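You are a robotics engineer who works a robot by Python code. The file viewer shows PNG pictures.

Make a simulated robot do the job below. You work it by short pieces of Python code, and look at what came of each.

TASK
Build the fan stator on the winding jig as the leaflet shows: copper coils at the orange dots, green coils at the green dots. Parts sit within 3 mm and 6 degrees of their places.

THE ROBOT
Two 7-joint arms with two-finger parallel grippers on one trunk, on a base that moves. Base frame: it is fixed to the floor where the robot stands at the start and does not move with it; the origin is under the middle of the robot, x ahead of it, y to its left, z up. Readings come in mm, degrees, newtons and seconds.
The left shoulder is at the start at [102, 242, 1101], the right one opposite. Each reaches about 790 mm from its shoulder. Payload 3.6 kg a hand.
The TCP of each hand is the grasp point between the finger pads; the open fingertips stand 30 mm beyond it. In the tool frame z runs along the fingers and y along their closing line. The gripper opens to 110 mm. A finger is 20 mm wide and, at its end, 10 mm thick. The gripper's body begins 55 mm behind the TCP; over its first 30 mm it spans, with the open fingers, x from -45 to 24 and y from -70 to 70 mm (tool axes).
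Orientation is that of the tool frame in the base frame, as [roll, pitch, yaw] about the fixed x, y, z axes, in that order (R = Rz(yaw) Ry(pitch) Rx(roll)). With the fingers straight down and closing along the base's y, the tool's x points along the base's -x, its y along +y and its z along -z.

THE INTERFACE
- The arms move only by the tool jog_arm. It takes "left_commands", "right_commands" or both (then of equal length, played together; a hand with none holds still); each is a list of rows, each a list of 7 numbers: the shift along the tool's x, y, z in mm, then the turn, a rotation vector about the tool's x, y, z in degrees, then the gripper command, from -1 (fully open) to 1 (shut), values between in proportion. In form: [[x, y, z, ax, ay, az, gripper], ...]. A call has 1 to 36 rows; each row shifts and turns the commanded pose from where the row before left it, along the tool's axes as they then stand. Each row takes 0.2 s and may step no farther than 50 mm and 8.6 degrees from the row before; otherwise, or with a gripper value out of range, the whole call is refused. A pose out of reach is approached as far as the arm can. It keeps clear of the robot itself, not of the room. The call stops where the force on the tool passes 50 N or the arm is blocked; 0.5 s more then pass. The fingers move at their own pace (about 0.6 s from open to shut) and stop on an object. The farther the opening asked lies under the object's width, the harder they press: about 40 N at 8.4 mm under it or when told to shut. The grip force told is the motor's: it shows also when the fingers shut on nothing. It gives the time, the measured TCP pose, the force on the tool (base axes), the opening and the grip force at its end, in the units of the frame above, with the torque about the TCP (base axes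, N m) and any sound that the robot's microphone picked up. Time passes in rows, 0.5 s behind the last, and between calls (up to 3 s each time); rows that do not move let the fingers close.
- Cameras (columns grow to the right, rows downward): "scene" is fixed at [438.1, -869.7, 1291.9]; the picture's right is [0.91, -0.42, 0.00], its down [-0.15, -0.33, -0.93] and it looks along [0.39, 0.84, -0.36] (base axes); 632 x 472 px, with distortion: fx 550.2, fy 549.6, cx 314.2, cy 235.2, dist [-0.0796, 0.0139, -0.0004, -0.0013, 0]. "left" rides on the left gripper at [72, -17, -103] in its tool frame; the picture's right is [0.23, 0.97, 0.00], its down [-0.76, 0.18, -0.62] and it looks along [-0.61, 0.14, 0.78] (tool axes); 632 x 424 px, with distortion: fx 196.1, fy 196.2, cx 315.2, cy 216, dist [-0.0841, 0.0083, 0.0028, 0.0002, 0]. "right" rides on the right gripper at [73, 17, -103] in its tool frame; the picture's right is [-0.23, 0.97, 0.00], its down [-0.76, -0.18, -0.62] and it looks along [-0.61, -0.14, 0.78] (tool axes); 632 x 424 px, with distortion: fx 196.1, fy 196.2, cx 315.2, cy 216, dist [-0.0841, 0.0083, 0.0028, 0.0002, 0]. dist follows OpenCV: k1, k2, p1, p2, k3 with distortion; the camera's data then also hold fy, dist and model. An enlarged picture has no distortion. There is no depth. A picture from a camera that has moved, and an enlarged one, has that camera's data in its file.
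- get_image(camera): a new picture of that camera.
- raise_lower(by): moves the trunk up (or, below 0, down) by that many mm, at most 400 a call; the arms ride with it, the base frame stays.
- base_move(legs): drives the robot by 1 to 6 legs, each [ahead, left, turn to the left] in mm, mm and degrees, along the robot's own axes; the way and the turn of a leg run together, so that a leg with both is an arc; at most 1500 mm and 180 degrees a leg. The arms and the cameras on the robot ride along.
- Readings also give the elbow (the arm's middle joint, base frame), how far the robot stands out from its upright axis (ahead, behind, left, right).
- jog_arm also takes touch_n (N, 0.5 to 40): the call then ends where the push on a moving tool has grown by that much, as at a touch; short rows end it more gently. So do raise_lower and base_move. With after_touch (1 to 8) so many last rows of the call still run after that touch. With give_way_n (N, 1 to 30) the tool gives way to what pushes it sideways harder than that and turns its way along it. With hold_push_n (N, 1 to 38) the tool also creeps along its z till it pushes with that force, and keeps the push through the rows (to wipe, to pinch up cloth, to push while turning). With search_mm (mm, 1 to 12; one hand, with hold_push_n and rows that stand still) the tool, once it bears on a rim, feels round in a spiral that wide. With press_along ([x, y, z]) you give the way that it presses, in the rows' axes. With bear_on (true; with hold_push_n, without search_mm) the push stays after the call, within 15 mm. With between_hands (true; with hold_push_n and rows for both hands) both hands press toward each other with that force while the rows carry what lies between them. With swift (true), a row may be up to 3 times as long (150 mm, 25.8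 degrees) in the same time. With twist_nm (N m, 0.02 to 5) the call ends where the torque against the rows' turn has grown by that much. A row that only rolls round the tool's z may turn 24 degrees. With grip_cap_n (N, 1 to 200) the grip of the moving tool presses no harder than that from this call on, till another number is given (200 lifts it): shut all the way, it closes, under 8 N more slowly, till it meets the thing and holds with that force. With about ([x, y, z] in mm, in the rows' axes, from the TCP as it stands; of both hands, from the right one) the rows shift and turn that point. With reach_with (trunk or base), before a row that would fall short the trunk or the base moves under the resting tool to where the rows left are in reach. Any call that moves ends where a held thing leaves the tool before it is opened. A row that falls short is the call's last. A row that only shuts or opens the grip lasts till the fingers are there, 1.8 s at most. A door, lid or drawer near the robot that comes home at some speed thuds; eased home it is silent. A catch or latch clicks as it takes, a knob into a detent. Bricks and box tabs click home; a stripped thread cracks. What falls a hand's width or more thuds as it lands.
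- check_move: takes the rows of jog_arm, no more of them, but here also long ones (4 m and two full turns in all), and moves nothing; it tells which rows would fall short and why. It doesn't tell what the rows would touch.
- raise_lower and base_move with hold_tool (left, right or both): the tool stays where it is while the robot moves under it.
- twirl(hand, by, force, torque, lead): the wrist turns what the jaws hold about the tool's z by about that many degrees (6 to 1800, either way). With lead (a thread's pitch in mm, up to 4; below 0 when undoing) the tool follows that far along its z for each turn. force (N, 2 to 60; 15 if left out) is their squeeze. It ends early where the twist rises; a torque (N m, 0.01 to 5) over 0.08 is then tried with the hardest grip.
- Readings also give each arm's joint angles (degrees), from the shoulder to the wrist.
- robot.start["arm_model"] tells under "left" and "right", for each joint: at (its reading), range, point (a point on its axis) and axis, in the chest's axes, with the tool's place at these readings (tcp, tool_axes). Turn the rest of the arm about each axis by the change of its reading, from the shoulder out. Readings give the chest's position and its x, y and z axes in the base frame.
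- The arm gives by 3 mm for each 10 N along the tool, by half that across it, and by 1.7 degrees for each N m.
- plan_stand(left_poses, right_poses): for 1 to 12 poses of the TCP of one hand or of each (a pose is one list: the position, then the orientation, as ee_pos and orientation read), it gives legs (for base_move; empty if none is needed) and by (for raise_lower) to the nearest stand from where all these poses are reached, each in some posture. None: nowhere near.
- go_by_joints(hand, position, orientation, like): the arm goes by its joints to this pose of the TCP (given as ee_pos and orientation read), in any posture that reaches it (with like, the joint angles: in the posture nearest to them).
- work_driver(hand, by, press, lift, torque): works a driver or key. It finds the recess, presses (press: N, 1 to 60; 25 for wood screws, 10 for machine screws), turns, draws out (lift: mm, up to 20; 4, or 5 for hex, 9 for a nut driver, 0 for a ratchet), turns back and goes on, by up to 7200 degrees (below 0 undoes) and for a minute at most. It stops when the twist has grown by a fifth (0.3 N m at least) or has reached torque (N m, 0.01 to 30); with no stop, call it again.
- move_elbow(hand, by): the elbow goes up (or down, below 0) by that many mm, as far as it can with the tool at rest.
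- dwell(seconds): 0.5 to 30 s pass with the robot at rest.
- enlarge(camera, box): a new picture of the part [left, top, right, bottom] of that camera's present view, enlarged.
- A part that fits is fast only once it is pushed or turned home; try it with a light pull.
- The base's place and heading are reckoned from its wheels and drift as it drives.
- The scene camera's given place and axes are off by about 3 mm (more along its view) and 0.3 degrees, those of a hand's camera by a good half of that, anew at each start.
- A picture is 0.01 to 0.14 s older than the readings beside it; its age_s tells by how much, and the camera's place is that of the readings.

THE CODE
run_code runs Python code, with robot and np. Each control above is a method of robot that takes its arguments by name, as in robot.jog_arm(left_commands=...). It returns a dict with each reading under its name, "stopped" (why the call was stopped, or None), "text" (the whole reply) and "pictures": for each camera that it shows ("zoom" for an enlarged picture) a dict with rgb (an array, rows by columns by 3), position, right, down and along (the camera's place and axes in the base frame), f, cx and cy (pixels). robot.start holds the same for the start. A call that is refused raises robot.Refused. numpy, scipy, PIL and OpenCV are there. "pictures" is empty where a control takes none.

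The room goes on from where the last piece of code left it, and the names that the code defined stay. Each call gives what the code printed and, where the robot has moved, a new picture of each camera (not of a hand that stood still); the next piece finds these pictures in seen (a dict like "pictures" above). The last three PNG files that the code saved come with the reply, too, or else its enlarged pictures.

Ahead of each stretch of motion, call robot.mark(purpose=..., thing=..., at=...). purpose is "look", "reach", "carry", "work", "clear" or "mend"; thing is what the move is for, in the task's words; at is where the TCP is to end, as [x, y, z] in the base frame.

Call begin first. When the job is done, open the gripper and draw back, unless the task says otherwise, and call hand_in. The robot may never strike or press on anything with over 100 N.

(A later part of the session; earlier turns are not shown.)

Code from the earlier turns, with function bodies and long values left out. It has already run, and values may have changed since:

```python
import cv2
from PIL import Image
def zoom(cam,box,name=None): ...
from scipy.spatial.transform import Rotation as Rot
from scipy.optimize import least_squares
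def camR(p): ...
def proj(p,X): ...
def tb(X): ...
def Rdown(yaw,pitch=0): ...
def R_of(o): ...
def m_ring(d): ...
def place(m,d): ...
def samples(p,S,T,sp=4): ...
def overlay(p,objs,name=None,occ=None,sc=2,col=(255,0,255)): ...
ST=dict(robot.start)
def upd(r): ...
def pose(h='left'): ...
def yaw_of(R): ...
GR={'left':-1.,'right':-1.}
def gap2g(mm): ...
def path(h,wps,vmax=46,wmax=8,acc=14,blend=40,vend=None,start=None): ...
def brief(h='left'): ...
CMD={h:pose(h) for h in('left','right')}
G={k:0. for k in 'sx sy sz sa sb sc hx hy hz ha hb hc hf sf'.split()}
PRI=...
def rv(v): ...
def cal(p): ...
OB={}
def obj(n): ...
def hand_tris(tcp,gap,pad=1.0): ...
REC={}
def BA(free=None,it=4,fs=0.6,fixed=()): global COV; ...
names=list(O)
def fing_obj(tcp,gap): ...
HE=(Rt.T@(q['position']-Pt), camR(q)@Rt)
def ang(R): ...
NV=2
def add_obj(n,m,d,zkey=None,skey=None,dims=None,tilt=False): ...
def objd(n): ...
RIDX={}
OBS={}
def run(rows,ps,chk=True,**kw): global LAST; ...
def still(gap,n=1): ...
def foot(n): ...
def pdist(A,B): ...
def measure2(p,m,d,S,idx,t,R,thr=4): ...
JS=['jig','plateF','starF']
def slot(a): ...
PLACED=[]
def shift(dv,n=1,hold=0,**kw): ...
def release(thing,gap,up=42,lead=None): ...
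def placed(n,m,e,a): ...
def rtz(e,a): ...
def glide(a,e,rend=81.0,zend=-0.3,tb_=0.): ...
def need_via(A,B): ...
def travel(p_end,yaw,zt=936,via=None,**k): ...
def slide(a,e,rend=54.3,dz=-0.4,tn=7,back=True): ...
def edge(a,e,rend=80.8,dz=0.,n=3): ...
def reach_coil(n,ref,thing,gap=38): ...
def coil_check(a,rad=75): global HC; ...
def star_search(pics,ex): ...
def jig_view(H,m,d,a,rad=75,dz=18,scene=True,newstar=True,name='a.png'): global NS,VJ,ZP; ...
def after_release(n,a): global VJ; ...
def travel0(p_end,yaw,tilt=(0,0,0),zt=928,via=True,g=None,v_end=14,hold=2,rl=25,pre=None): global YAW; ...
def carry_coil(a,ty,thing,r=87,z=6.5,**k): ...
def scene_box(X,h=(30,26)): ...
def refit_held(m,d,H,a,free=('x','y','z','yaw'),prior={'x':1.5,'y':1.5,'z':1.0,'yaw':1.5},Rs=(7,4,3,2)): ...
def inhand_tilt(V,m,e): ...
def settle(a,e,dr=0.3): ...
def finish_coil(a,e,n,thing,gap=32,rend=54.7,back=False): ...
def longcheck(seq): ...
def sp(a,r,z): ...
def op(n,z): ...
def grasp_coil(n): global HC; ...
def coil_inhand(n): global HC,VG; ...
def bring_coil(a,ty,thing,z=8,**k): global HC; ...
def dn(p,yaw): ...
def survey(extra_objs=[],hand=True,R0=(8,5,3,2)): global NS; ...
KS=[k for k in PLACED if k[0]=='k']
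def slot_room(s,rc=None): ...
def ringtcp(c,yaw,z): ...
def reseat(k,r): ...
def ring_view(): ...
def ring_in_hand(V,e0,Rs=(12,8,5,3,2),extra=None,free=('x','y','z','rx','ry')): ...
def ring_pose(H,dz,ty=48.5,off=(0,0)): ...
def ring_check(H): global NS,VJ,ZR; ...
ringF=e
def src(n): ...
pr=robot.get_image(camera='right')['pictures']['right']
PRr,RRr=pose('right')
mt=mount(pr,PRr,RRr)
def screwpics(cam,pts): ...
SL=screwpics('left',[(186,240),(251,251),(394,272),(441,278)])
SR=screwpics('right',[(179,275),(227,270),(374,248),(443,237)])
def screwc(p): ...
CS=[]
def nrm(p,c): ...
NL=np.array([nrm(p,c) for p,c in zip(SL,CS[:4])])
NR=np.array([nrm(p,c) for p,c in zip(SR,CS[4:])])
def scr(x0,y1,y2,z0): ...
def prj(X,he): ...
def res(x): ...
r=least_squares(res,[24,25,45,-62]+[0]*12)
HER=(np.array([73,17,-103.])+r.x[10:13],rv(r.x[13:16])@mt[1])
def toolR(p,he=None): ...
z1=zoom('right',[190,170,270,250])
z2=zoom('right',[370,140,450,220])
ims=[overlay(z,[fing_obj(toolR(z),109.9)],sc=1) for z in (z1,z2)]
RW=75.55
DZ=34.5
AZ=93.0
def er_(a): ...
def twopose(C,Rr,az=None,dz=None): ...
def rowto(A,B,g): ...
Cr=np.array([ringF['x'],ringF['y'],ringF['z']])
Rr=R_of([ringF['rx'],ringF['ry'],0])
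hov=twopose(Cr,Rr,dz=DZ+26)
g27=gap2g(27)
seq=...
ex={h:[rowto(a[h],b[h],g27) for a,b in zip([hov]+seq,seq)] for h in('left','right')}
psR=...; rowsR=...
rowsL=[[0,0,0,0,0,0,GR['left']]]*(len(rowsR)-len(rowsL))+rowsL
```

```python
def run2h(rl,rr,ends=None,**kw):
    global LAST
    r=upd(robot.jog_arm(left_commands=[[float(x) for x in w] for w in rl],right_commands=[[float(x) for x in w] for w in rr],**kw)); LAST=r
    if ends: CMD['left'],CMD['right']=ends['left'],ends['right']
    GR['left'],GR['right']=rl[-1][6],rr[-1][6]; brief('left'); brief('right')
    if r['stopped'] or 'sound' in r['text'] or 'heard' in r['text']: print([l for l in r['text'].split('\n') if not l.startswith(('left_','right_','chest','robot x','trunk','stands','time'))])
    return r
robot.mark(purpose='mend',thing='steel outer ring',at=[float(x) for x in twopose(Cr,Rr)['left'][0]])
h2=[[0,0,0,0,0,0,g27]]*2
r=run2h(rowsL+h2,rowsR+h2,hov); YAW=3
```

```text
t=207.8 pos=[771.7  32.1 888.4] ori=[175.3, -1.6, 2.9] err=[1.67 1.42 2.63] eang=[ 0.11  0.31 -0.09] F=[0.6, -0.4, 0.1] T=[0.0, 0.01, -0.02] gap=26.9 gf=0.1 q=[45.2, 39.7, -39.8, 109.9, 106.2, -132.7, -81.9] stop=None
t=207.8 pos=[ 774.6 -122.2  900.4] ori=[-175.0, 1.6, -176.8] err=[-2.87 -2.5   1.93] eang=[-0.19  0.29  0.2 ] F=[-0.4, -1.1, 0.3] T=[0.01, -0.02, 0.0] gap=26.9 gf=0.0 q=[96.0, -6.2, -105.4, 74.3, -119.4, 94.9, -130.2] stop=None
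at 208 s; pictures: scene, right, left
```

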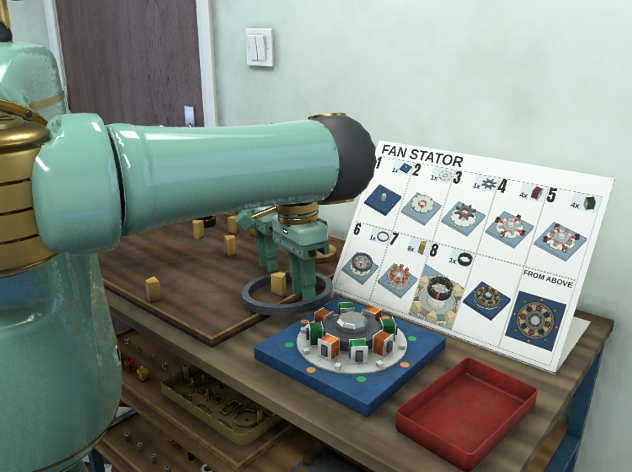

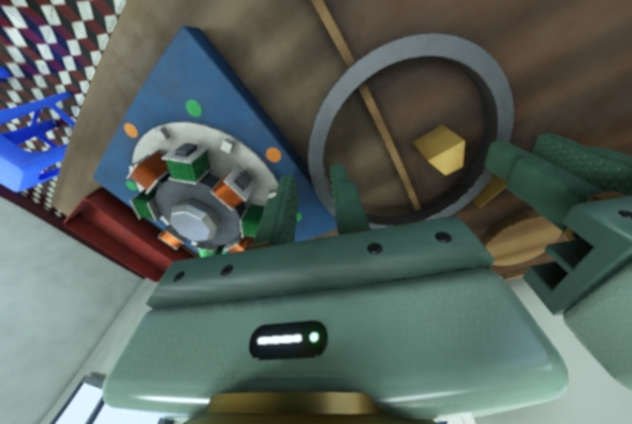

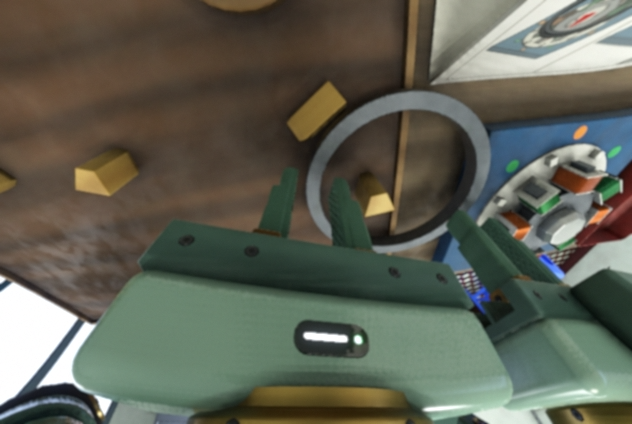

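```python
print(ST['right_elbow'],tb(ST['right_elbow'][:2]),ST['left_elbow'],ST['chest position'])
for k in 'gx gy gz ga gb gc gf'.split(): G[k]=0.; PRI[k]=(0,2.0 if k in('gx','gy','gz') else 0.25 if k!='gf' else 0.01)
def campose(p,g):
    if '_R' not in p: p['_R']=camR(p)
    R=p['_R']; P=p['position']
    if p.get('cam') in('left','right'):
        c='h' if p['cam']=='left' else 'g'
        P=P+R.T@[g[c+'x'],g[c+'y'],g[c+'z']]; R=rv([g[c+'a'],g[c+'b'],g[c+'c']]).T@R; f=p['f']*(1+g[c+'f']/100)
        if 'view' in p:
            v=[g.get(p['view']+'.'+k,0.) for k in 'xyzabc']; P=P+v[:3]; R=R@rv(v[3:]).T
    else:
        P=P+[g['sx'],g['sy'],g['sz']]; R=R@rv([g['sa'],g['sb'],g['sc']]).T; f=p['f']*(1+g['sf']/100)
    return P,R,f
def camkeys(p):
    if p.get('cam') in('left','right'):
        c='h' if p['cam']=='left' else 'g'; return [c+k for k in 'xyzabcf']+([p['view']+'.'+k for k in 'xyzabc'] if 'view' in p else [])
    return 'sx sy sz sa sb sc sf'.split()
def truetool(p):
    he=HER if p.get('cam')=='right' else HE; P,R,f=campose(p,G); Rt=R.T@he[1]; return P-Rt@he[0],Rt
def observe(p,names,R,scene_objs=None,extra=None):
    OBS[id(p)]=(p,list(names),scene_objs,extra)
    q=cal(p); D={n:objd(n) for n in set(names)|set(scene_objs or [])}; PL={n:place(OB[n][0],D[n]) for n in D}
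    HT=hand_tris(truetool(p) if p.get('cam') in('left','right') else p['tcp'],p['gap']) if 'tcp' in p else None
    for n in names:
        S,T=PL[n]; d=D[n]; X=S.reshape(-1,3); uv=proj(q,X); h,w=q['rgb'].shape[:2]; REC.pop((id(p),n),None)
        if not np.any((uv[:,0]>0)&(uv[:,0]<w)&(uv[:,1]>0)&(uv[:,1]<h)&((X-q['position'])@q['along']>5)): continue
        TT=[T]+[PL[k][1] for k in PL if k!=n and np.hypot(D[k]['x']-d['x'],D[k]['y']-d['y'])<170]
        if HT is not None: TT.append(HT)
        if extra is not None: TT.append(extra)
        idx,t=samples(q,S,np.concatenate(TT),sp=5)
        if len(idx)<12: continue
        idx,t,uv,nr,w=measure2(q,OB[n][0],d,S,idx,t,R)
        if len(idx)<12: continue
        S0_,_=OB[n][0](OB[n][1]); REC[(id(p),n)]=(p,n,S0_[idx,0]+(S0_[idx,1]-S0_[idx,0])*t[:,None],uv,nr,w); RIDX[(id(p),n)]=(idx,t)
def hview(h,boxes):
    global NV
    NV+=1; V=[]
    for b in boxes:
        p=zoom(h,[int(x) for x in b]); p['tcp']=pose(h); p['cam']=h; p['gap']=ST[h+'_finger_gap']; p['view']='v%d'%NV; V.append(p)
    for k in 'xyzabc': G['v%d.%s'%(NV,k)]=0.
    return V
def vkeys(V): return {V[0]['view']+'.'+k for k in 'xyzabc'}
if 'w3' in names: names.remove('w3')
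add_obj('ringT',m_ring,dict(ringF),tilt=True,dims={k:ringF[k] for k in('Ro','Ri','H')})
VL=hview('left',[[270,70,510,250],[440,110,630,270],[60,60,400,260]]); VR=hview('right',[[290,20,540,230],[80,20,340,260],[110,110,300,260]])
ZS=zoom('scene',[232,255,342,330]); ZS['tcp']=truetool(VL[0]); ZS['gap']=26.9
OBJ=JS+PLACED+['ringT','w2','w4']
for R_ in (12,8,5,3,2,2):
    hl,hr=hand_tris(truetool(VL[0]),26.9),hand_tris(truetool(VR[0]),26.9)
    for p in VL: observe(p,OBJ,R_,extra=hr)
    for p in VR: observe(p,OBJ,R_,extra=hl)
    observe(ZS,['ringT','w2','jig'],min(R_,4),scene_objs=PLACED,extra=hr)
    BA(free=vkeys(VL)|vkeys(VR)|{'gx','gy','gz','ga','gb','gc'}|({'ringT.'+k for k in('x','y','z','rx','ry')} if R_<6 else set()),fs=max(.6,R_/4),it=2)
print({k:round(G[k],2) for k in 'gx gy gz ga gb gc'.split()}); print(objd('ringT'))
for h,V in(('left',VL),('right',VR)):
    P,R=truetool(V[0]); print(h,P,ang(R),'vs cmd',P-CMD[h][0],np.degrees(Rot.from_matrix(R@CMD[h][1].T).as_rotvec()),'read-true',pose(h)[0]-P,[round(G[k],2) for k in sorted(vkeys(V))])
ob=[obj(k) for k in OBJ]
overlay(cal(VL[0]),ob,'a.png',occ=np.r_[hl,hr],sc=1); Image.fromarray(np.hstack([overlay(cal(VR[i]),ob,occ=np.r_[hl,hr],sc=1)[:400] for i in(0,1)])).save('b.png')
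```

```text
[695.9, -374.5, 1162.5] [[ 474.64 -631.86]] [553.1, 230.8, 997.7] [368.6, -197.9, 1187.5]
{'gx': 0.77, 'gy': -1.26, 'gz': -0.41, 'ga': -0.03, 'gb': 0.03, 'gc': -0.0}
{'Ro': 81.85985469761019, 'Ri': 69.83211488474342, 'H': 15.442164904746141, 'x': 776.1896410004302, 'y': -49.316642631880086, 'z': 831.747179743296, 'yaw': 0.0, 'rx': -4.6754613739551845, 'ry': -2.2059242595748287}
left [769.3   31.68 885.28] [-4.8  -1.82  3.03] vs cmd [-0.73  1.   -0.49] [-0.08  0.33  0.04] read-true [2.4  0.42 3.12] [0.13, -0.05, 0.04, 0.3, 0.41, -0.3]
right [ 773.58 -121.32  897.33] [  -4.81   -1.82 -176.87] vs cmd [-3.89 -1.62 -1.14] [-0.1   0.34  0.13] read-true [ 1.02 -0.88  3.07] [0.0, -0.01, 0.01, -0.27, 0.23, -0.14]
at 208 s; pictures: a.png, b.png
```

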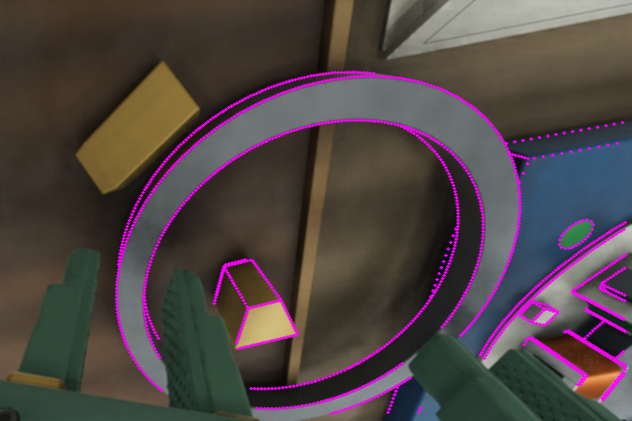

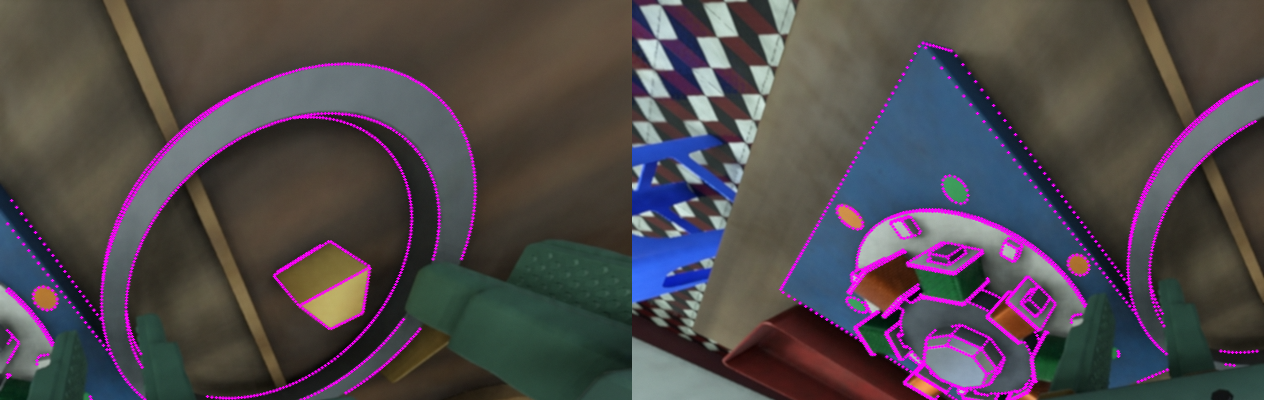

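```python
TL,TR=truetool(VL[0]),truetool(VR[0])
def zfor(V,box):
    p=zoom(V[0]['cam'],box); p.update(cam=V[0]['cam'],view=V[0]['view'],tcp=V[0]['tcp'],gap=V[0]['gap']); return p
FP=[zfor(VL,[255,160,375,240]),zfor(VR,[257,158,377,238]),zfor(VL,[435,200,555,280]),zfor(VR,[475,125,595,205])]
fo=[fing_obj(TL,26.9),fing_obj(TR,26.9)]
ims=[np.clip(overlay(cal(p),fo,sc=1)*1.6,0,255).astype(np.uint8)[:420] for p in FP]
Image.fromarray(np.vstack([np.hstack(ims[:2]),np.hstack(ims[2:])])).save('a.png')
zs=zoom('scene',[250,230,330,310]); overlay(cal(zs),fo,'b.png',sc=2)
```

```text
at 208 s; pictures: a.png, b.png
```

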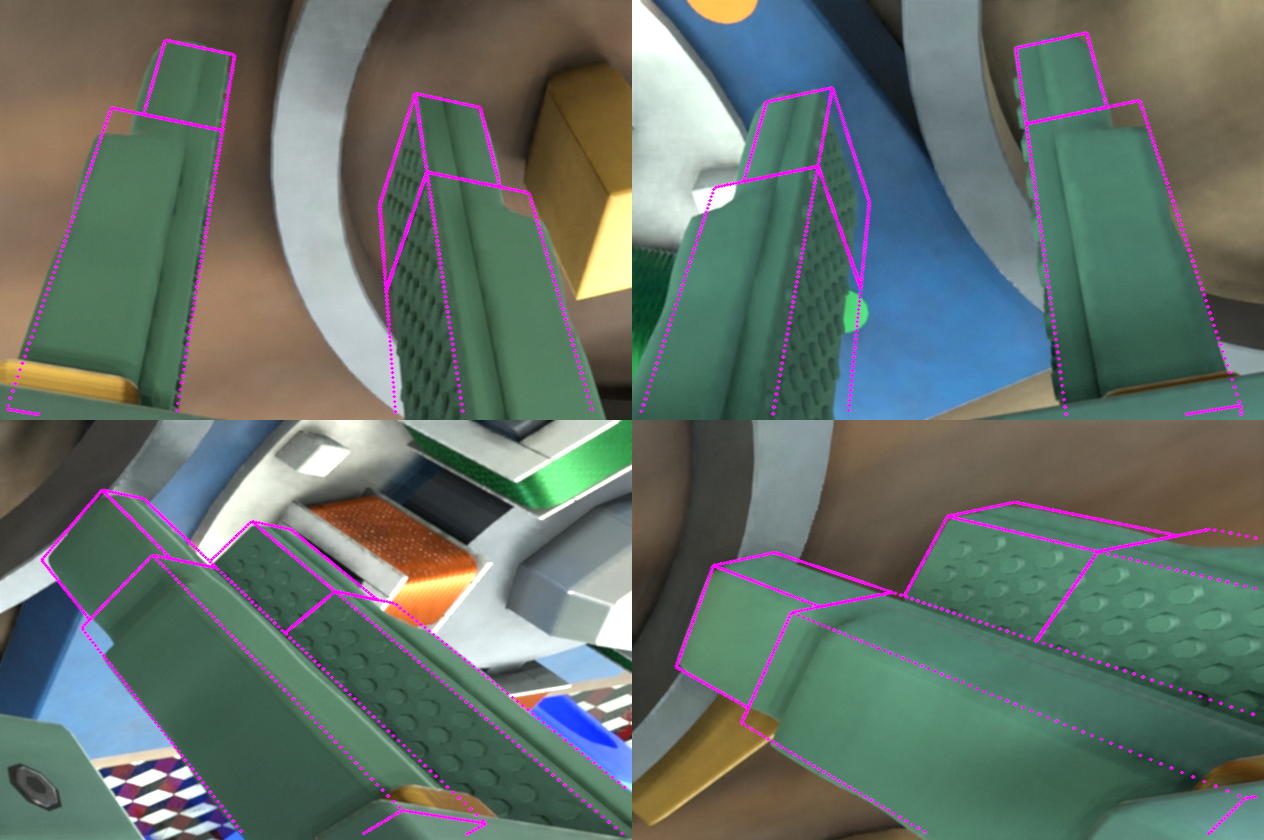

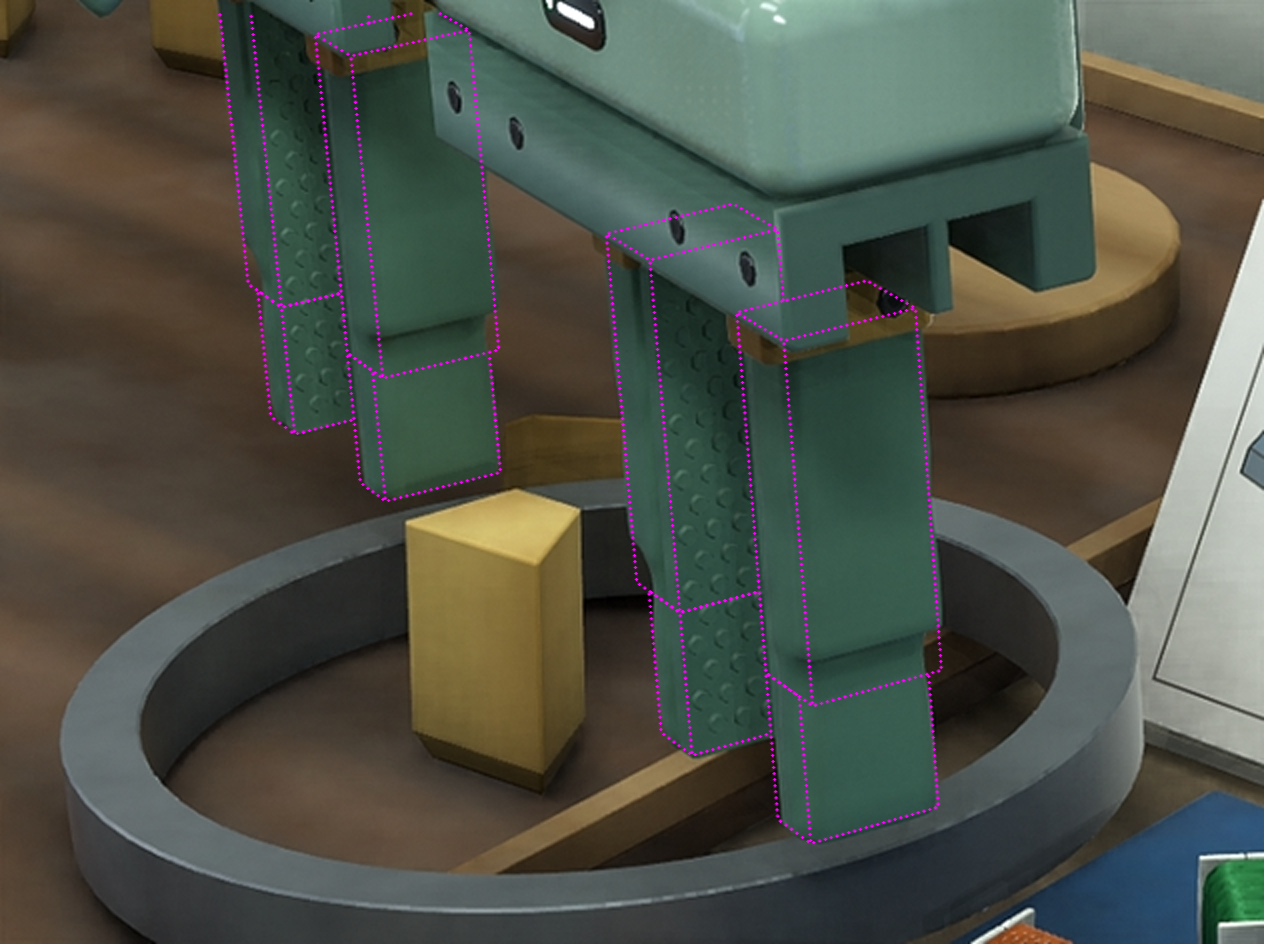

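```python
CMD['left'],CMD['right']=TL,TR
def ringframe(n='ringT'):
    d=objd(n); return np.array([d['x'],d['y'],d['z']]),R_of([d['rx'],d['ry'],0])
Cr,Rr=ringframe(); tg=twopose(Cr,Rr)
def lin2(steps,g=None):
    """steps: list of {hand: position}; pure shifts"""
    out={}; ends={}
    for h in('left','right'):
        P,R=CMD[h]; rows=[]
        for s in steps: rows.append([*(R.T@(s[h]-P)),0,0,0,GR[h] if g is None else g]); P=s[h]
        out[h]=rows; ends[h]=(P,R)
    return out['left'],out['right'],ends
nz=Rr[:,2]; steps=[{h:tg[h][0]+nz*k+(CMD[h][0]-(tg[h][0]+nz*26))*f for h in tg} for k,f in((22,0.5),(17,0.1),(12,0),(7,0),(3,0),(0,0))]
rl,rr,ends=lin2(steps); r=run2h(rl,rr,ends,touch_n=6)
def locate2(boxesL,boxesR,OBJ,free=(),Rs=(8,5,3,2,2),sbox=None,sobj=None):
    global VL,VR,ZS,TL,TR
    VL=hview('left',boxesL); VR=hview('right',boxesR); gl,gr=ST['left_finger_gap'],ST['right_finger_gap']
    if sbox: ZS=zoom('scene',sbox); ZS['gap']=gl
    for R_ in Rs:
        hl,hr=hand_tris(truetool(VL[0]),gl),hand_tris(truetool(VR[0]),gr)
        for p in VL: observe(p,OBJ,R_,extra=hr)
        for p in VR: observe(p,OBJ,R_,extra=hl)
        if sbox: ZS['tcp']=truetool(VL[0]); observe(ZS,sobj,min(R_,5),scene_objs=[k for k in OBJ],extra=hr)
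        BA(free=vkeys(VL)|vkeys(VR)|set(free),fs=max(.6,R_/4),it=2)
    TL,TR=truetool(VL[0]),truetool(VR[0])
    for h,V in(('left',VL),('right',VR)):
        P,R=truetool(V[0]); print(h,P,ang(R),'vs cmd',P-CMD[h][0],np.degrees(Rot.from_matrix(R@CMD[h][1].T).as_rotvec()),'read-true',pose(h)[0]-P,'corr',[round(G[V[0]['view']+'.'+k],2) for k in 'xyzabc'])
    return hl,hr
hl,hr=locate2([[270,50,530,250],[440,90,630,270]],[[290,0,560,230],[60,0,340,260]],OBJ)
for h,T in(('left',TL),('right',TR)): print(h,'ring in tool',T[1].T@(Cr-T[0]))
```

```text
t=209.3 pos=[774.   30.5 864.4] ori=[175.2, -1.5, 2.8] err=[2.85 1.81 4.59] eang=[ 0.08  0.07 -0.23] F=[0.2, -0.4, 0.8] T=[0.04, 0.03, -0.02] gap=26.9 gf=0.0 q=[41.9, 37.5, -38.9, 107.5, 100.3, -129.8, -86.4] stop=None
t=209.3 pos=[ 782.  -122.1  874.5] ori=[-175.0, 1.5, -177.0] err=[ 3.42 -0.4   2.1 ] eang=[-0.1   0.05 -0.13] F=[0.2, 1.2, 0.6] T=[0.01, 0.02, 0.02] gap=26.9 gf=0.0 q=[93.0, -7.2, -107.0, 70.6, -120.0, 92.4, -131.1] stop=None
left [771.27  28.66 860.28] [-4.85 -1.75  2.92] vs cmd [ 0.12 -0.03  0.47] [-0.05  0.06 -0.11] read-true [2.73 1.84 4.12] corr [-0.55, 0.74, 1.11, 0.07, -0.12, 0.03]
right [ 780.6  -122.52  870.88] [  -4.85   -1.63 -176.9 ] vs cmd [ 2.02 -0.82 -1.53] [-0.04  0.19 -0.03] read-true [1.4  0.42 3.62] corr [-0.9, -1.36, -1.86, 0.06, 0.12, -0.02]
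left ring in tool [ 0.2  75.38 35.16]
right ring in tool [ 1.38 76.42 32.66]
at 209 s; pictures: scene, right, left, 586_zoom.png, 587_zoom.png, 588_zoom.png
```

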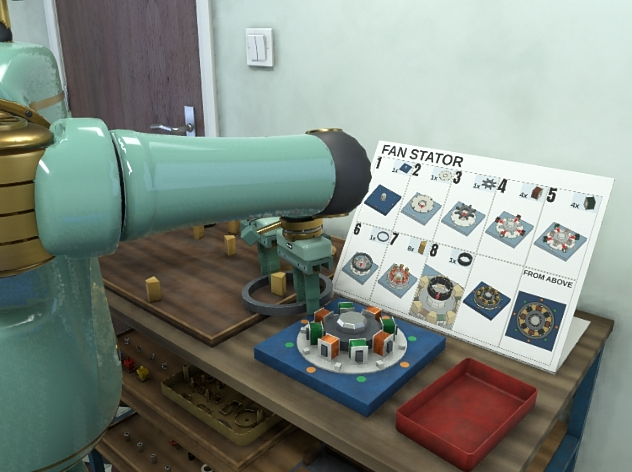

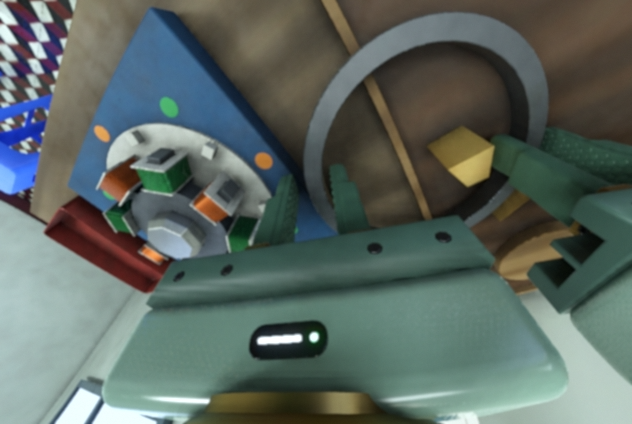

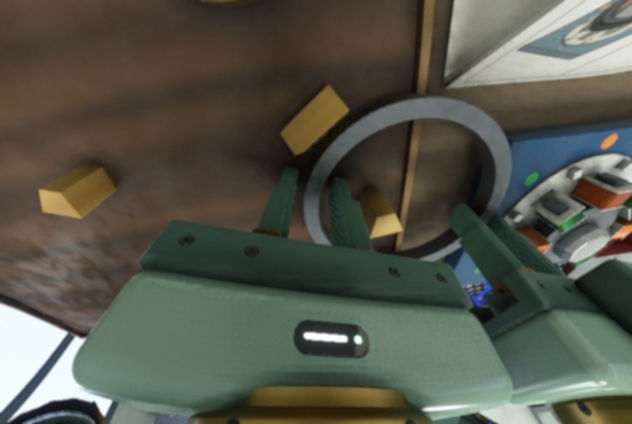

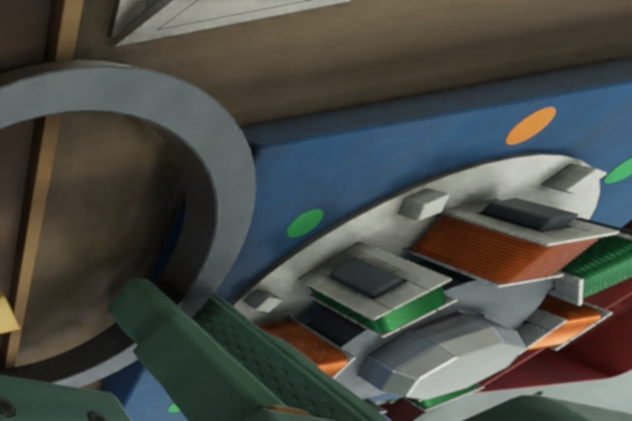

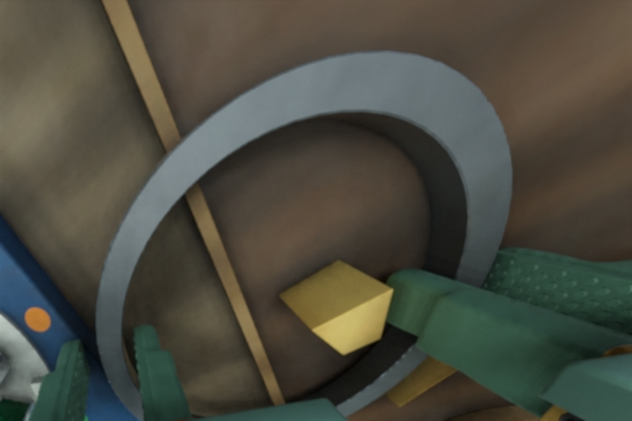

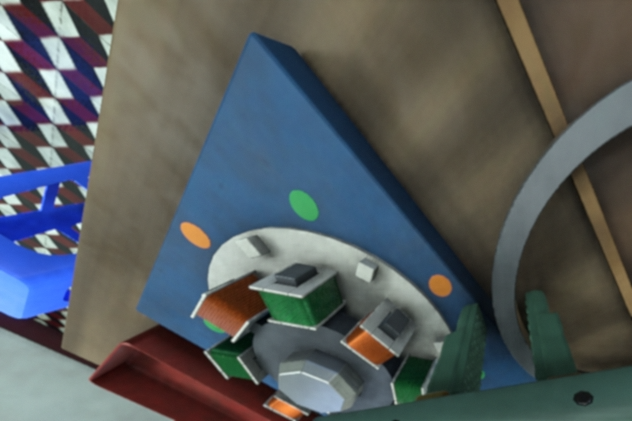

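```python
CMD['left'],CMD['right']=TL,TR
rows=still(19)+still(10)+still(0,3)
r=run2h(rows,rows)
def rigid(C0,R0,traj):
    """traj: list of (C,R) of the ring frame; both hands ride rigidly"""
    out={}; ends={}
    for h in('left','right'):
        A=CMD[h]; Hh=(R0.T@(A[0]-C0),R0.T@A[1]); rows=[]
        for C,R in traj:
            B=(C+R@Hh[0],R@Hh[1]); rows.append(rowto(A,B,GR[h])); A=B
        out[h]=rows; ends[h]=A
    return out['left'],out['right'],ends
```

```text
t=210.7 pos=[772.2  28.2 862.3] ori=[175.3, -1.7, 2.9] err=[ 0.93 -0.46  2.02] eang=[ 0.24 -0.19 -0.01] F=[0.0, -4.6, -0.5] T=[0.02, 0.0, 0.07] gap=12.2 gf=39.1 q=[41.8, 37.6, -38.9, 107.7, 100.1, -129.6, -86.3] stop=None
t=210.7 pos=[ 780.4 -121.6  874. ] ori=[-175.3, 1.6, -176.9] err=[-0.2   0.92  3.12] eang=[ 0.24 -0.22  0.01] F=[-0.2, 3.6, -0.8] T=[-0.03, -0.02, -0.05] gap=11.9 gf=38.9 q=[92.9, -7.0, -106.9, 71.1, -120.2, 92.0, -130.6] stop=None
at 211 s; pictures: scene, right, left
```

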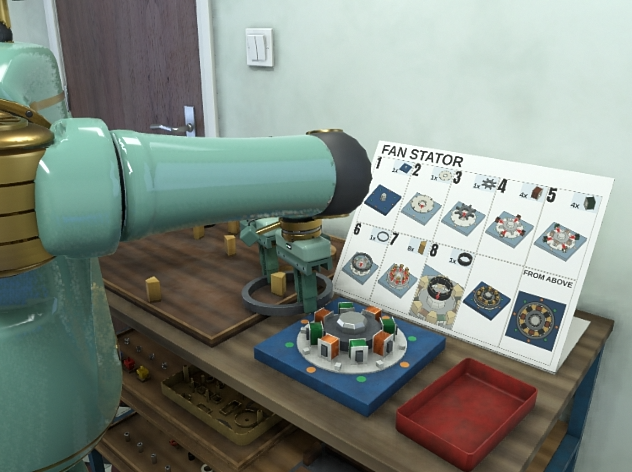

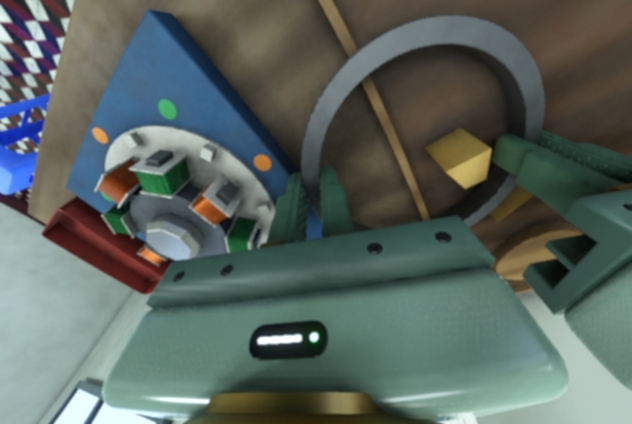

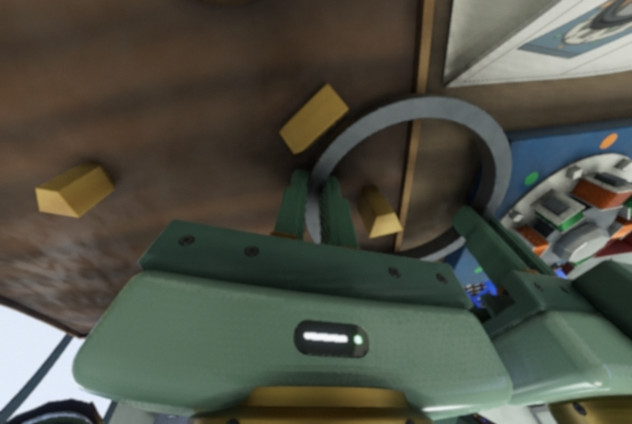

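```python
robot.mark(purpose='carry',thing='steel outer ring',at=[794.,-170.,884.])
rvv=Rot.from_matrix(Rr).as_rotvec()
zs=np.cumsum([3,6,10,13,13,11,7,3.]); fr=[0,0.05,0.2,0.42,0.65,0.85,0.97,1]
traj=[(Cr+[0,0,z],Rot.from_rotvec(rvv*(1-f)).as_matrix()) for z,f in zip(zs,fr)]; traj+=[traj[-1]]*2
rl,rr,ends=rigid(Cr,Rr,traj); print(robot.check_move(left_commands=rl,right_commands=rr)['text'])
r=run2h(rl,rr,ends); RC=traj[-1]
```

```text
every row is in reach
t=212.8 pos=[774.   27.3 934. ] ori=[-179.8, 0.4, 3.1] err=[1.63 1.24 1.29] eang=[ 0.35 -0.05  0.13] F=[-0.4, -4.6, -3.4] T=[0.03, 0.01, 0.01] gap=12.2 gf=39.0 q=[59.8, 41.6, -51.3, 109.8, 119.8, -139.2, -69.1] stop=None
t=212.8 pos=[ 784.8 -124.3  932.9] ori=[180.0, 0.1, -176.8] err=[2.7  1.15 2.32] eang=[ 0.18 -0.67  0.05] F=[-0.1, 4.4, -3.4] T=[0.1, -0.01, 0.0] gap=11.9 gf=38.5 q=[97.4, -2.1, -100.8, 76.5, -117.1, 94.9, -132.9] stop=None
at 213 s; pictures: scene, right, left
```

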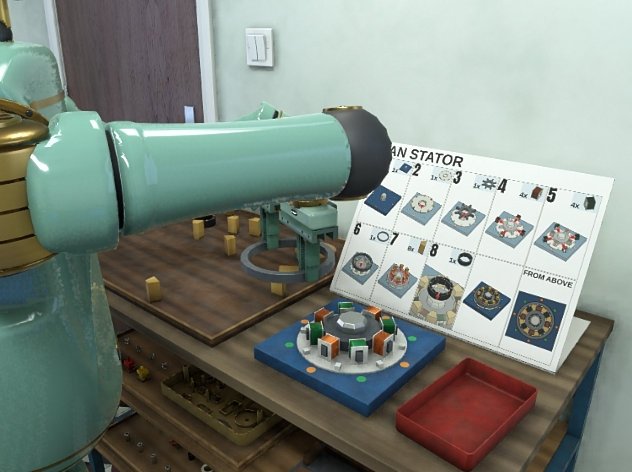

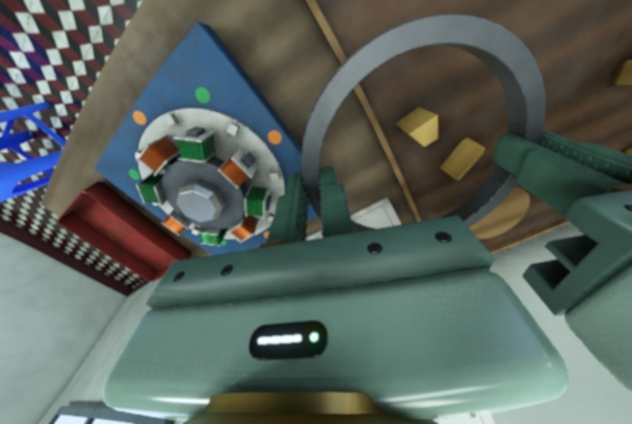

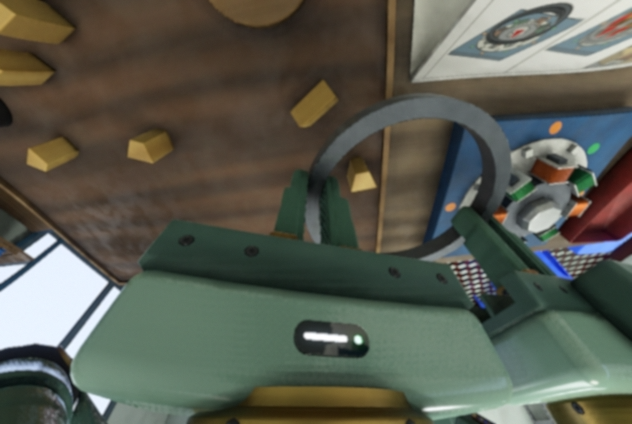

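```python
RD={k:ringF[k] for k in('Ro','Ri','H')}; NRG=0
def newring(C,rx=0,ry=0):
    global NRG
    NRG+=1; n='rg%d'%NRG; add_obj(n,m_ring,dict(RD,x=C[0],y=C[1],z=C[2],yaw=0,rx=rx,ry=ry),tilt=True,dims=RD); return n,{n+'.'+k for k in('x','y','z','rx','ry')}
RN,RK=newring(RC[0])
hl,hr=locate2([[280,60,530,260],[420,90,630,260],[0,0,380,220]],[[290,0,560,230],[80,10,320,260]],JS+PLACED+[RN,'w2','w4','w5'],free=RK,sbox=[232,225,345,300],sobj=[RN,'w2'])
print(objd(RN)); Cq,Rq=ringframe(RN)
for h,T in(('left',TL),('right',TR)): print(h,'ring in tool',T[1].T@(Cq-T[0]), 'tool in ring',Rq.T@(T[0]-Cq),ang(Rq.T@T[1]))
W3=[zfor(VL,[282,72,348,134]),zfor(VR,[430,128,496,190]),zoom('scene',[268,255,308,285])]
Image.fromarray(np.hstack([cv2.resize(np.asarray(p['rgb']).astype(np.uint8),None,fx=420/p['rgb'].shape[0],fy=420/p['rgb'].shape[0]) for p in W3])).save('b.png')
ob=[obj(k) for k in JS+PLACED+[RN,'w2']]
Image.fromarray(np.hstack([overlay(cal(V[0]),ob,occ=np.r_[hl,hr],sc=1)[:420] for V in(VL,VR)])).save('a.png')
```

```text
left [772.99  25.32 931.41] [-0.18  0.3   3.29] vs cmd [ 0.62 -0.74 -1.3 ] [-0.   -0.16  0.32] read-true [1.01 1.98 2.59] corr [-1.4, -1.53, -0.88, 0.07, -0.06, 0.0]
right [ 782.64 -124.22  928.82] [   0.09    0.07 -176.78] vs cmd [ 0.53  1.23 -1.76] [ 0.26 -0.5   0.07] read-true [ 2.16 -0.08  4.08] corr [0.15, -0.66, -1.96, 0.0, 0.04, -0.0]
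{'Ro': 81.85985469761019, 'Ri': 69.83211488474342, 'H': 15.442164904746141, 'x': 777.5103421579537, 'y': -49.911245666419475, 'z': 896.5569905727602, 'yaw': 0.0, 'rx': 0.19034157706098467, 'ry': -0.17054908603822938}
left ring in tool [ 0.38 75.27 35.06] tool in ring [-4.42 75.35 34.61] [-0.37  0.47  3.29]
right ring in tool [ 0.9  74.42 32.39] tool in ring [  5.22 -74.2   32.5 ] [  -0.1     0.24 -176.78]
at 213 s; pictures: b.png, a.png
```

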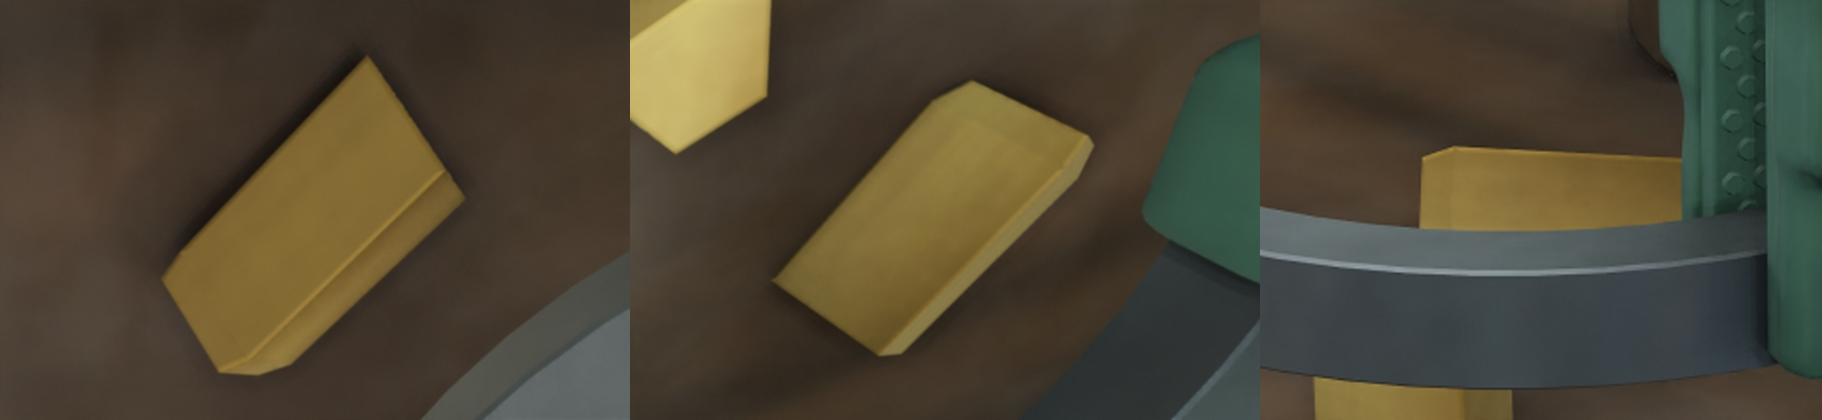

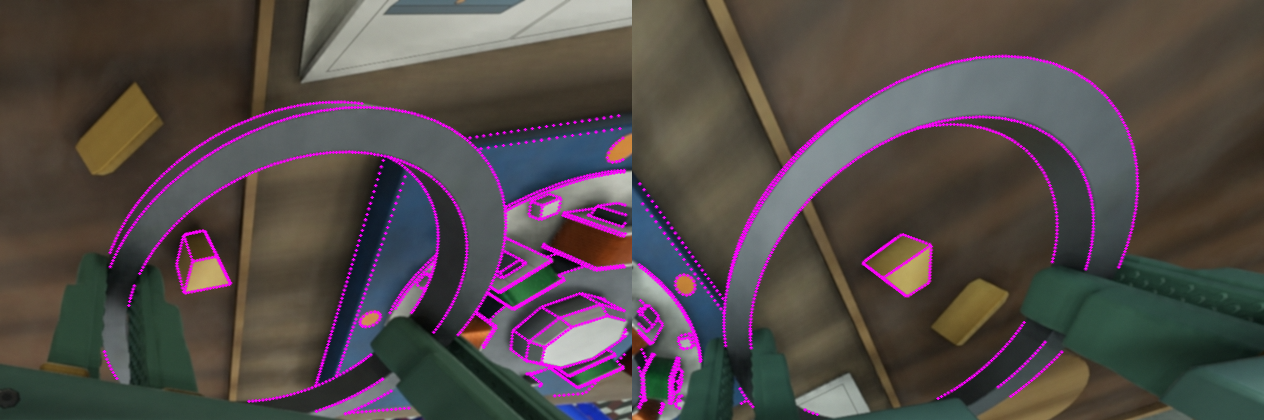

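```python
print(KS, objd('k24'))
def finger_room(T,gap,C=None):
    """clearance of the inner finger (tool +y side) to each coil near it"""
    P,R=T; tip=P+R@[0,0,25]; y=yaw_of(R); F=np.array([(tip+R@[x,yy,0])[:2] for x,yy in((-10,gap/2),(10,gap/2),(10,gap/2+10),(-10,gap/2+10))])
    out={k:round(pdist(F,foot(k)),2) for k in PLACED if k[0]=='k'}; return {k:v for k,v in out.items() if v<12}
Cs=slot(24)[0]; print(Cs)
for dy in(-1,-0.5,0,0.5,1):
    Rz=rv([0,0,dy]); o=[]
    for T,ey in((TL,-0.25),(TR,1.1)):
        T2=(Cs+Rz@(Rq.T@(T[0]-Cq)-ey*T[1][:,1]),Rz@Rq.T@T[1]); o+=[finger_room(T2,12.7),finger_room(T2,17)]
    print(dy,o)
```

```text
['k24', 'k294', 'k204', 'k114', 'k159', 'k339', 'k249', 'k69'] {'L': 9.954609140893535, 'a': 11.899692563955124, 'H': 29.80836098106358, 'tf': 1.1877974475489037, 'hw': 5.758015239156957, 'hh': 8.759881464392597, 'e': 1.0044464212555273, 'x': 846.9775711081817, 'y': -222.60228604331863, 'z': 842.9571371212443, 'yaw': 24.84879468359128}
[ 798.26 -245.45  842.96]
-1 [{'k114': 1.98, 'k69': 0.87}, {'k114': 1.13, 'k69': 0.07}, {'k294': 1.7, 'k249': 1.71}, {'k294': 0.84, 'k249': 0.89}]
-0.5 [{'k114': 1.47, 'k69': 1.37}, {'k114': 0.64, 'k69': 0.56}, {'k294': 1.19, 'k249': 2.21}, {'k294': 0.35, 'k249': 1.38}]
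0 [{'k114': 0.97, 'k69': 1.88}, {'k114': 0.15, 'k69': 1.05}, {'k294': 0.67, 'k249': 2.72}, {'k294': -0.15, 'k249': 1.87}]
0.5 [{'k114': 0.46, 'k69': 2.38}, {'k114': -0.34, 'k69': 1.53}, {'k294': 0.16, 'k249': 3.22}, {'k294': -0.65, 'k249': 2.36}]
1 [{'k114': -0.05, 'k69': 2.89}, {'k114': -0.84, 'k69': 2.02}, {'k294': -0.35, 'k249': 3.73}, {'k294': -1.14, 'k249': 2.85}]
at 213 s; pictures: none, as the robot has not moved
```

```python
CMD['left'],CMD['right']=TL,TR
def ringpath(C0,R0,wps,R1,**pk):
    GR['_']=1.0; CMD['_']=(C0,Rdown(0)); rows,ps=path('_',wps,**pk); Ps=np.array([p for p,_ in ps]); s=np.cumsum(np.linalg.norm(np.diff(np.r_[[C0],Ps],axis=0),axis=1)); s=np.clip(s/(0.85*s[-1]),0,1)
    d=Rot.from_matrix(R1@R0.T).as_rotvec(); return [(p,Rot.from_rotvec(d*f).as_matrix()@R0) for p,f in zip(Ps,s)]
traj=ringpath(Cq,Rq,[dict(p=Cs+[0,0,56],r=20,v=30),dict(p=Cs+[0,0,35],v=8)],rv([0,0,-0.7]),acc=9); traj+=[traj[-1]]*2
rl,rr,ends=rigid(Cq,Rq,traj); t=robot.check_move(left_commands=rl,right_commands=rr)['text']; print(len(rl),t)
assert 'fall short' not in t
r=run2h(rl,rr,ends); RC=traj[-1]
```

```text
14 every row is in reach
t=215.7 pos=[ 797.5 -169.6  915.3] ori=[179.7, 0.6, 2.3] err=[2.73 0.46 2.73] eang=[ 0.04  0.11 -0.29] F=[0.5, -1.4, -0.5] T=[-0.28, 0.01, -0.07] gap=12.2 gf=39.5 q=[66.1, 9.8, -61.4, 89.1, 109.6, -138.9, -59.3] stop=None
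t=215.7 pos=[ 803.4 -320.6  916.1] ori=[-179.7, -0.5, -177.6] err=[ 0.82 -0.89  5.65] eang=[-0.22  0.24 -0.12] F=[0.3, 1.7, -5.1] T=[-0.11, -0.05, 0.09] gap=11.9 gf=38.5 q=[98.7, 29.7, -105.0, 97.9, -118.2, 90.4, -140.5] stop=None
at 216 s; pictures: scene, right, left
```

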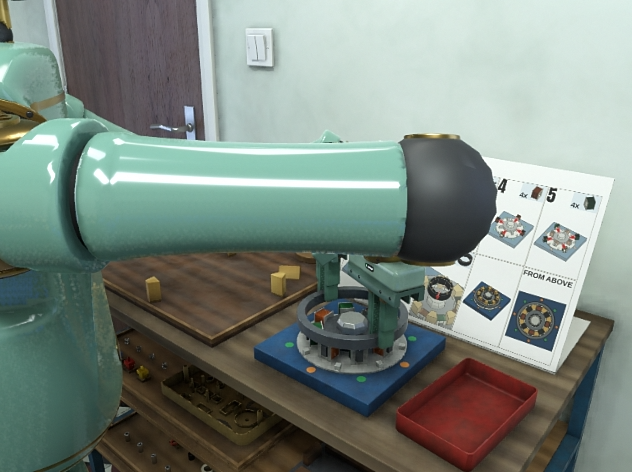

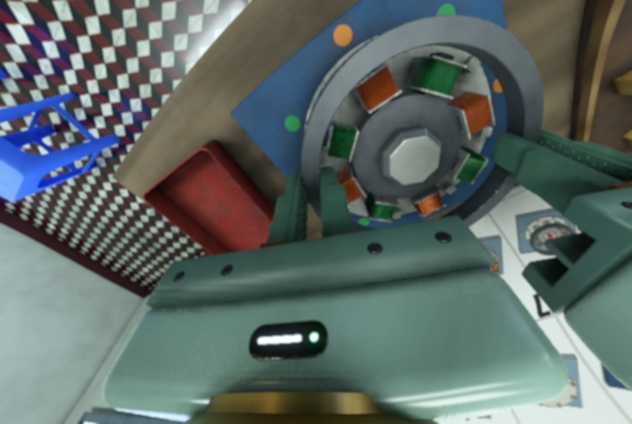

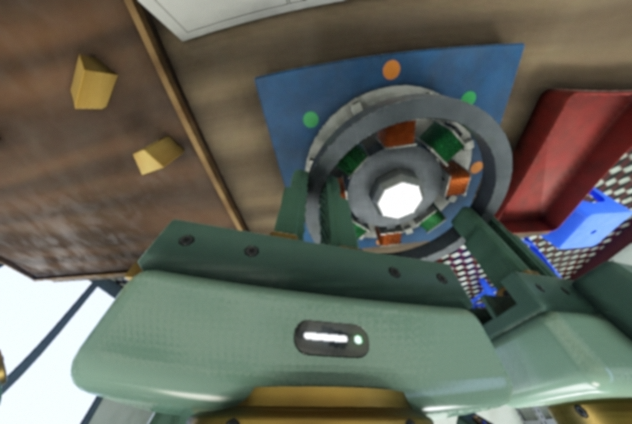

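```python
def ringmeas(C,name='a.png',coils=False):
    global RN,RK,Cq,Rq,hl,hr
    RN,RK=newring(C)
    hl,hr=locate2([[285,70,530,260],[240,20,540,220],[320,110,480,250]],[[290,0,560,230],[215,0,450,200],[320,45,510,220]],JS+PLACED+[RN],free=RK,sbox=[285,285,420,380],sobj=[RN]+JS+PLACED,Rs=(10,6,4,3,2,2))
    Cq,Rq=ringframe(RN); print('ring-star',Cq-slot(24)[0],'tilt',np.round([G[RN+'.rx'],G[RN+'.ry']],2),'sd',[round(COV[RN+'.'+k],2) for k in 'xyz'])
    for h,T,ey in(('left',TL,-0.25),('right',TR,1.1)):
        print(h,'ring in tool',T[1].T@(Cq-T[0]),finger_room((T[0]-ey*T[1][:,1],T[1]),12.7))
    ob=[obj(k) for k in JS+PLACED+[RN]]; oc=np.r_[hand_tris(TL,12,0),hand_tris(TR,12,0)]
    Image.fromarray(np.hstack([overlay(cal(V[0]),ob,occ=oc,sc=2)[:840] for V in(VL,VR)])).resize((1900,int(840*1900/ (2*(VL[0]['rgb'].shape[1]+VR[0]['rgb'].shape[1]))))).save(name); overlay(cal(ZS),ob,'b.png',occ=oc,sc=2)
ringmeas(RC[0]+[0,0,1])
```

```text
left [ 794.46 -170.42  912.24] [-0.75  0.56  2.47] vs cmd [-0.3  -0.36 -0.33] [-0.39  0.08 -0.12] read-true [3.04 0.82 3.06] corr [-1.26, -0.53, -0.88, -0.11, -0.04, 0.08]
right [ 801.38 -320.73  911.96] [  -0.24    0.41 -177.77] vs cmd [-1.2  -1.02  1.51] [-0.14  0.17 -0.29] read-true [2.02 0.13 4.14] corr [-0.37, -0.65, -2.28, -0.06, -0.15, 0.02]
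ring-star [-0.58 -0.79 35.53] tilt [-0.61  0.15] sd [np.float64(0.02), np.float64(0.03), np.float64(0.03)]
left ring in tool [ 0.3  75.45 34.71] {'k114': 1.12, 'k69': 1.34}
right ring in tool [ 0.55 74.71 33.2 ] {'k294': 2.95, 'k249': 1.24}
at 216 s; pictures: a.png, b.png
```

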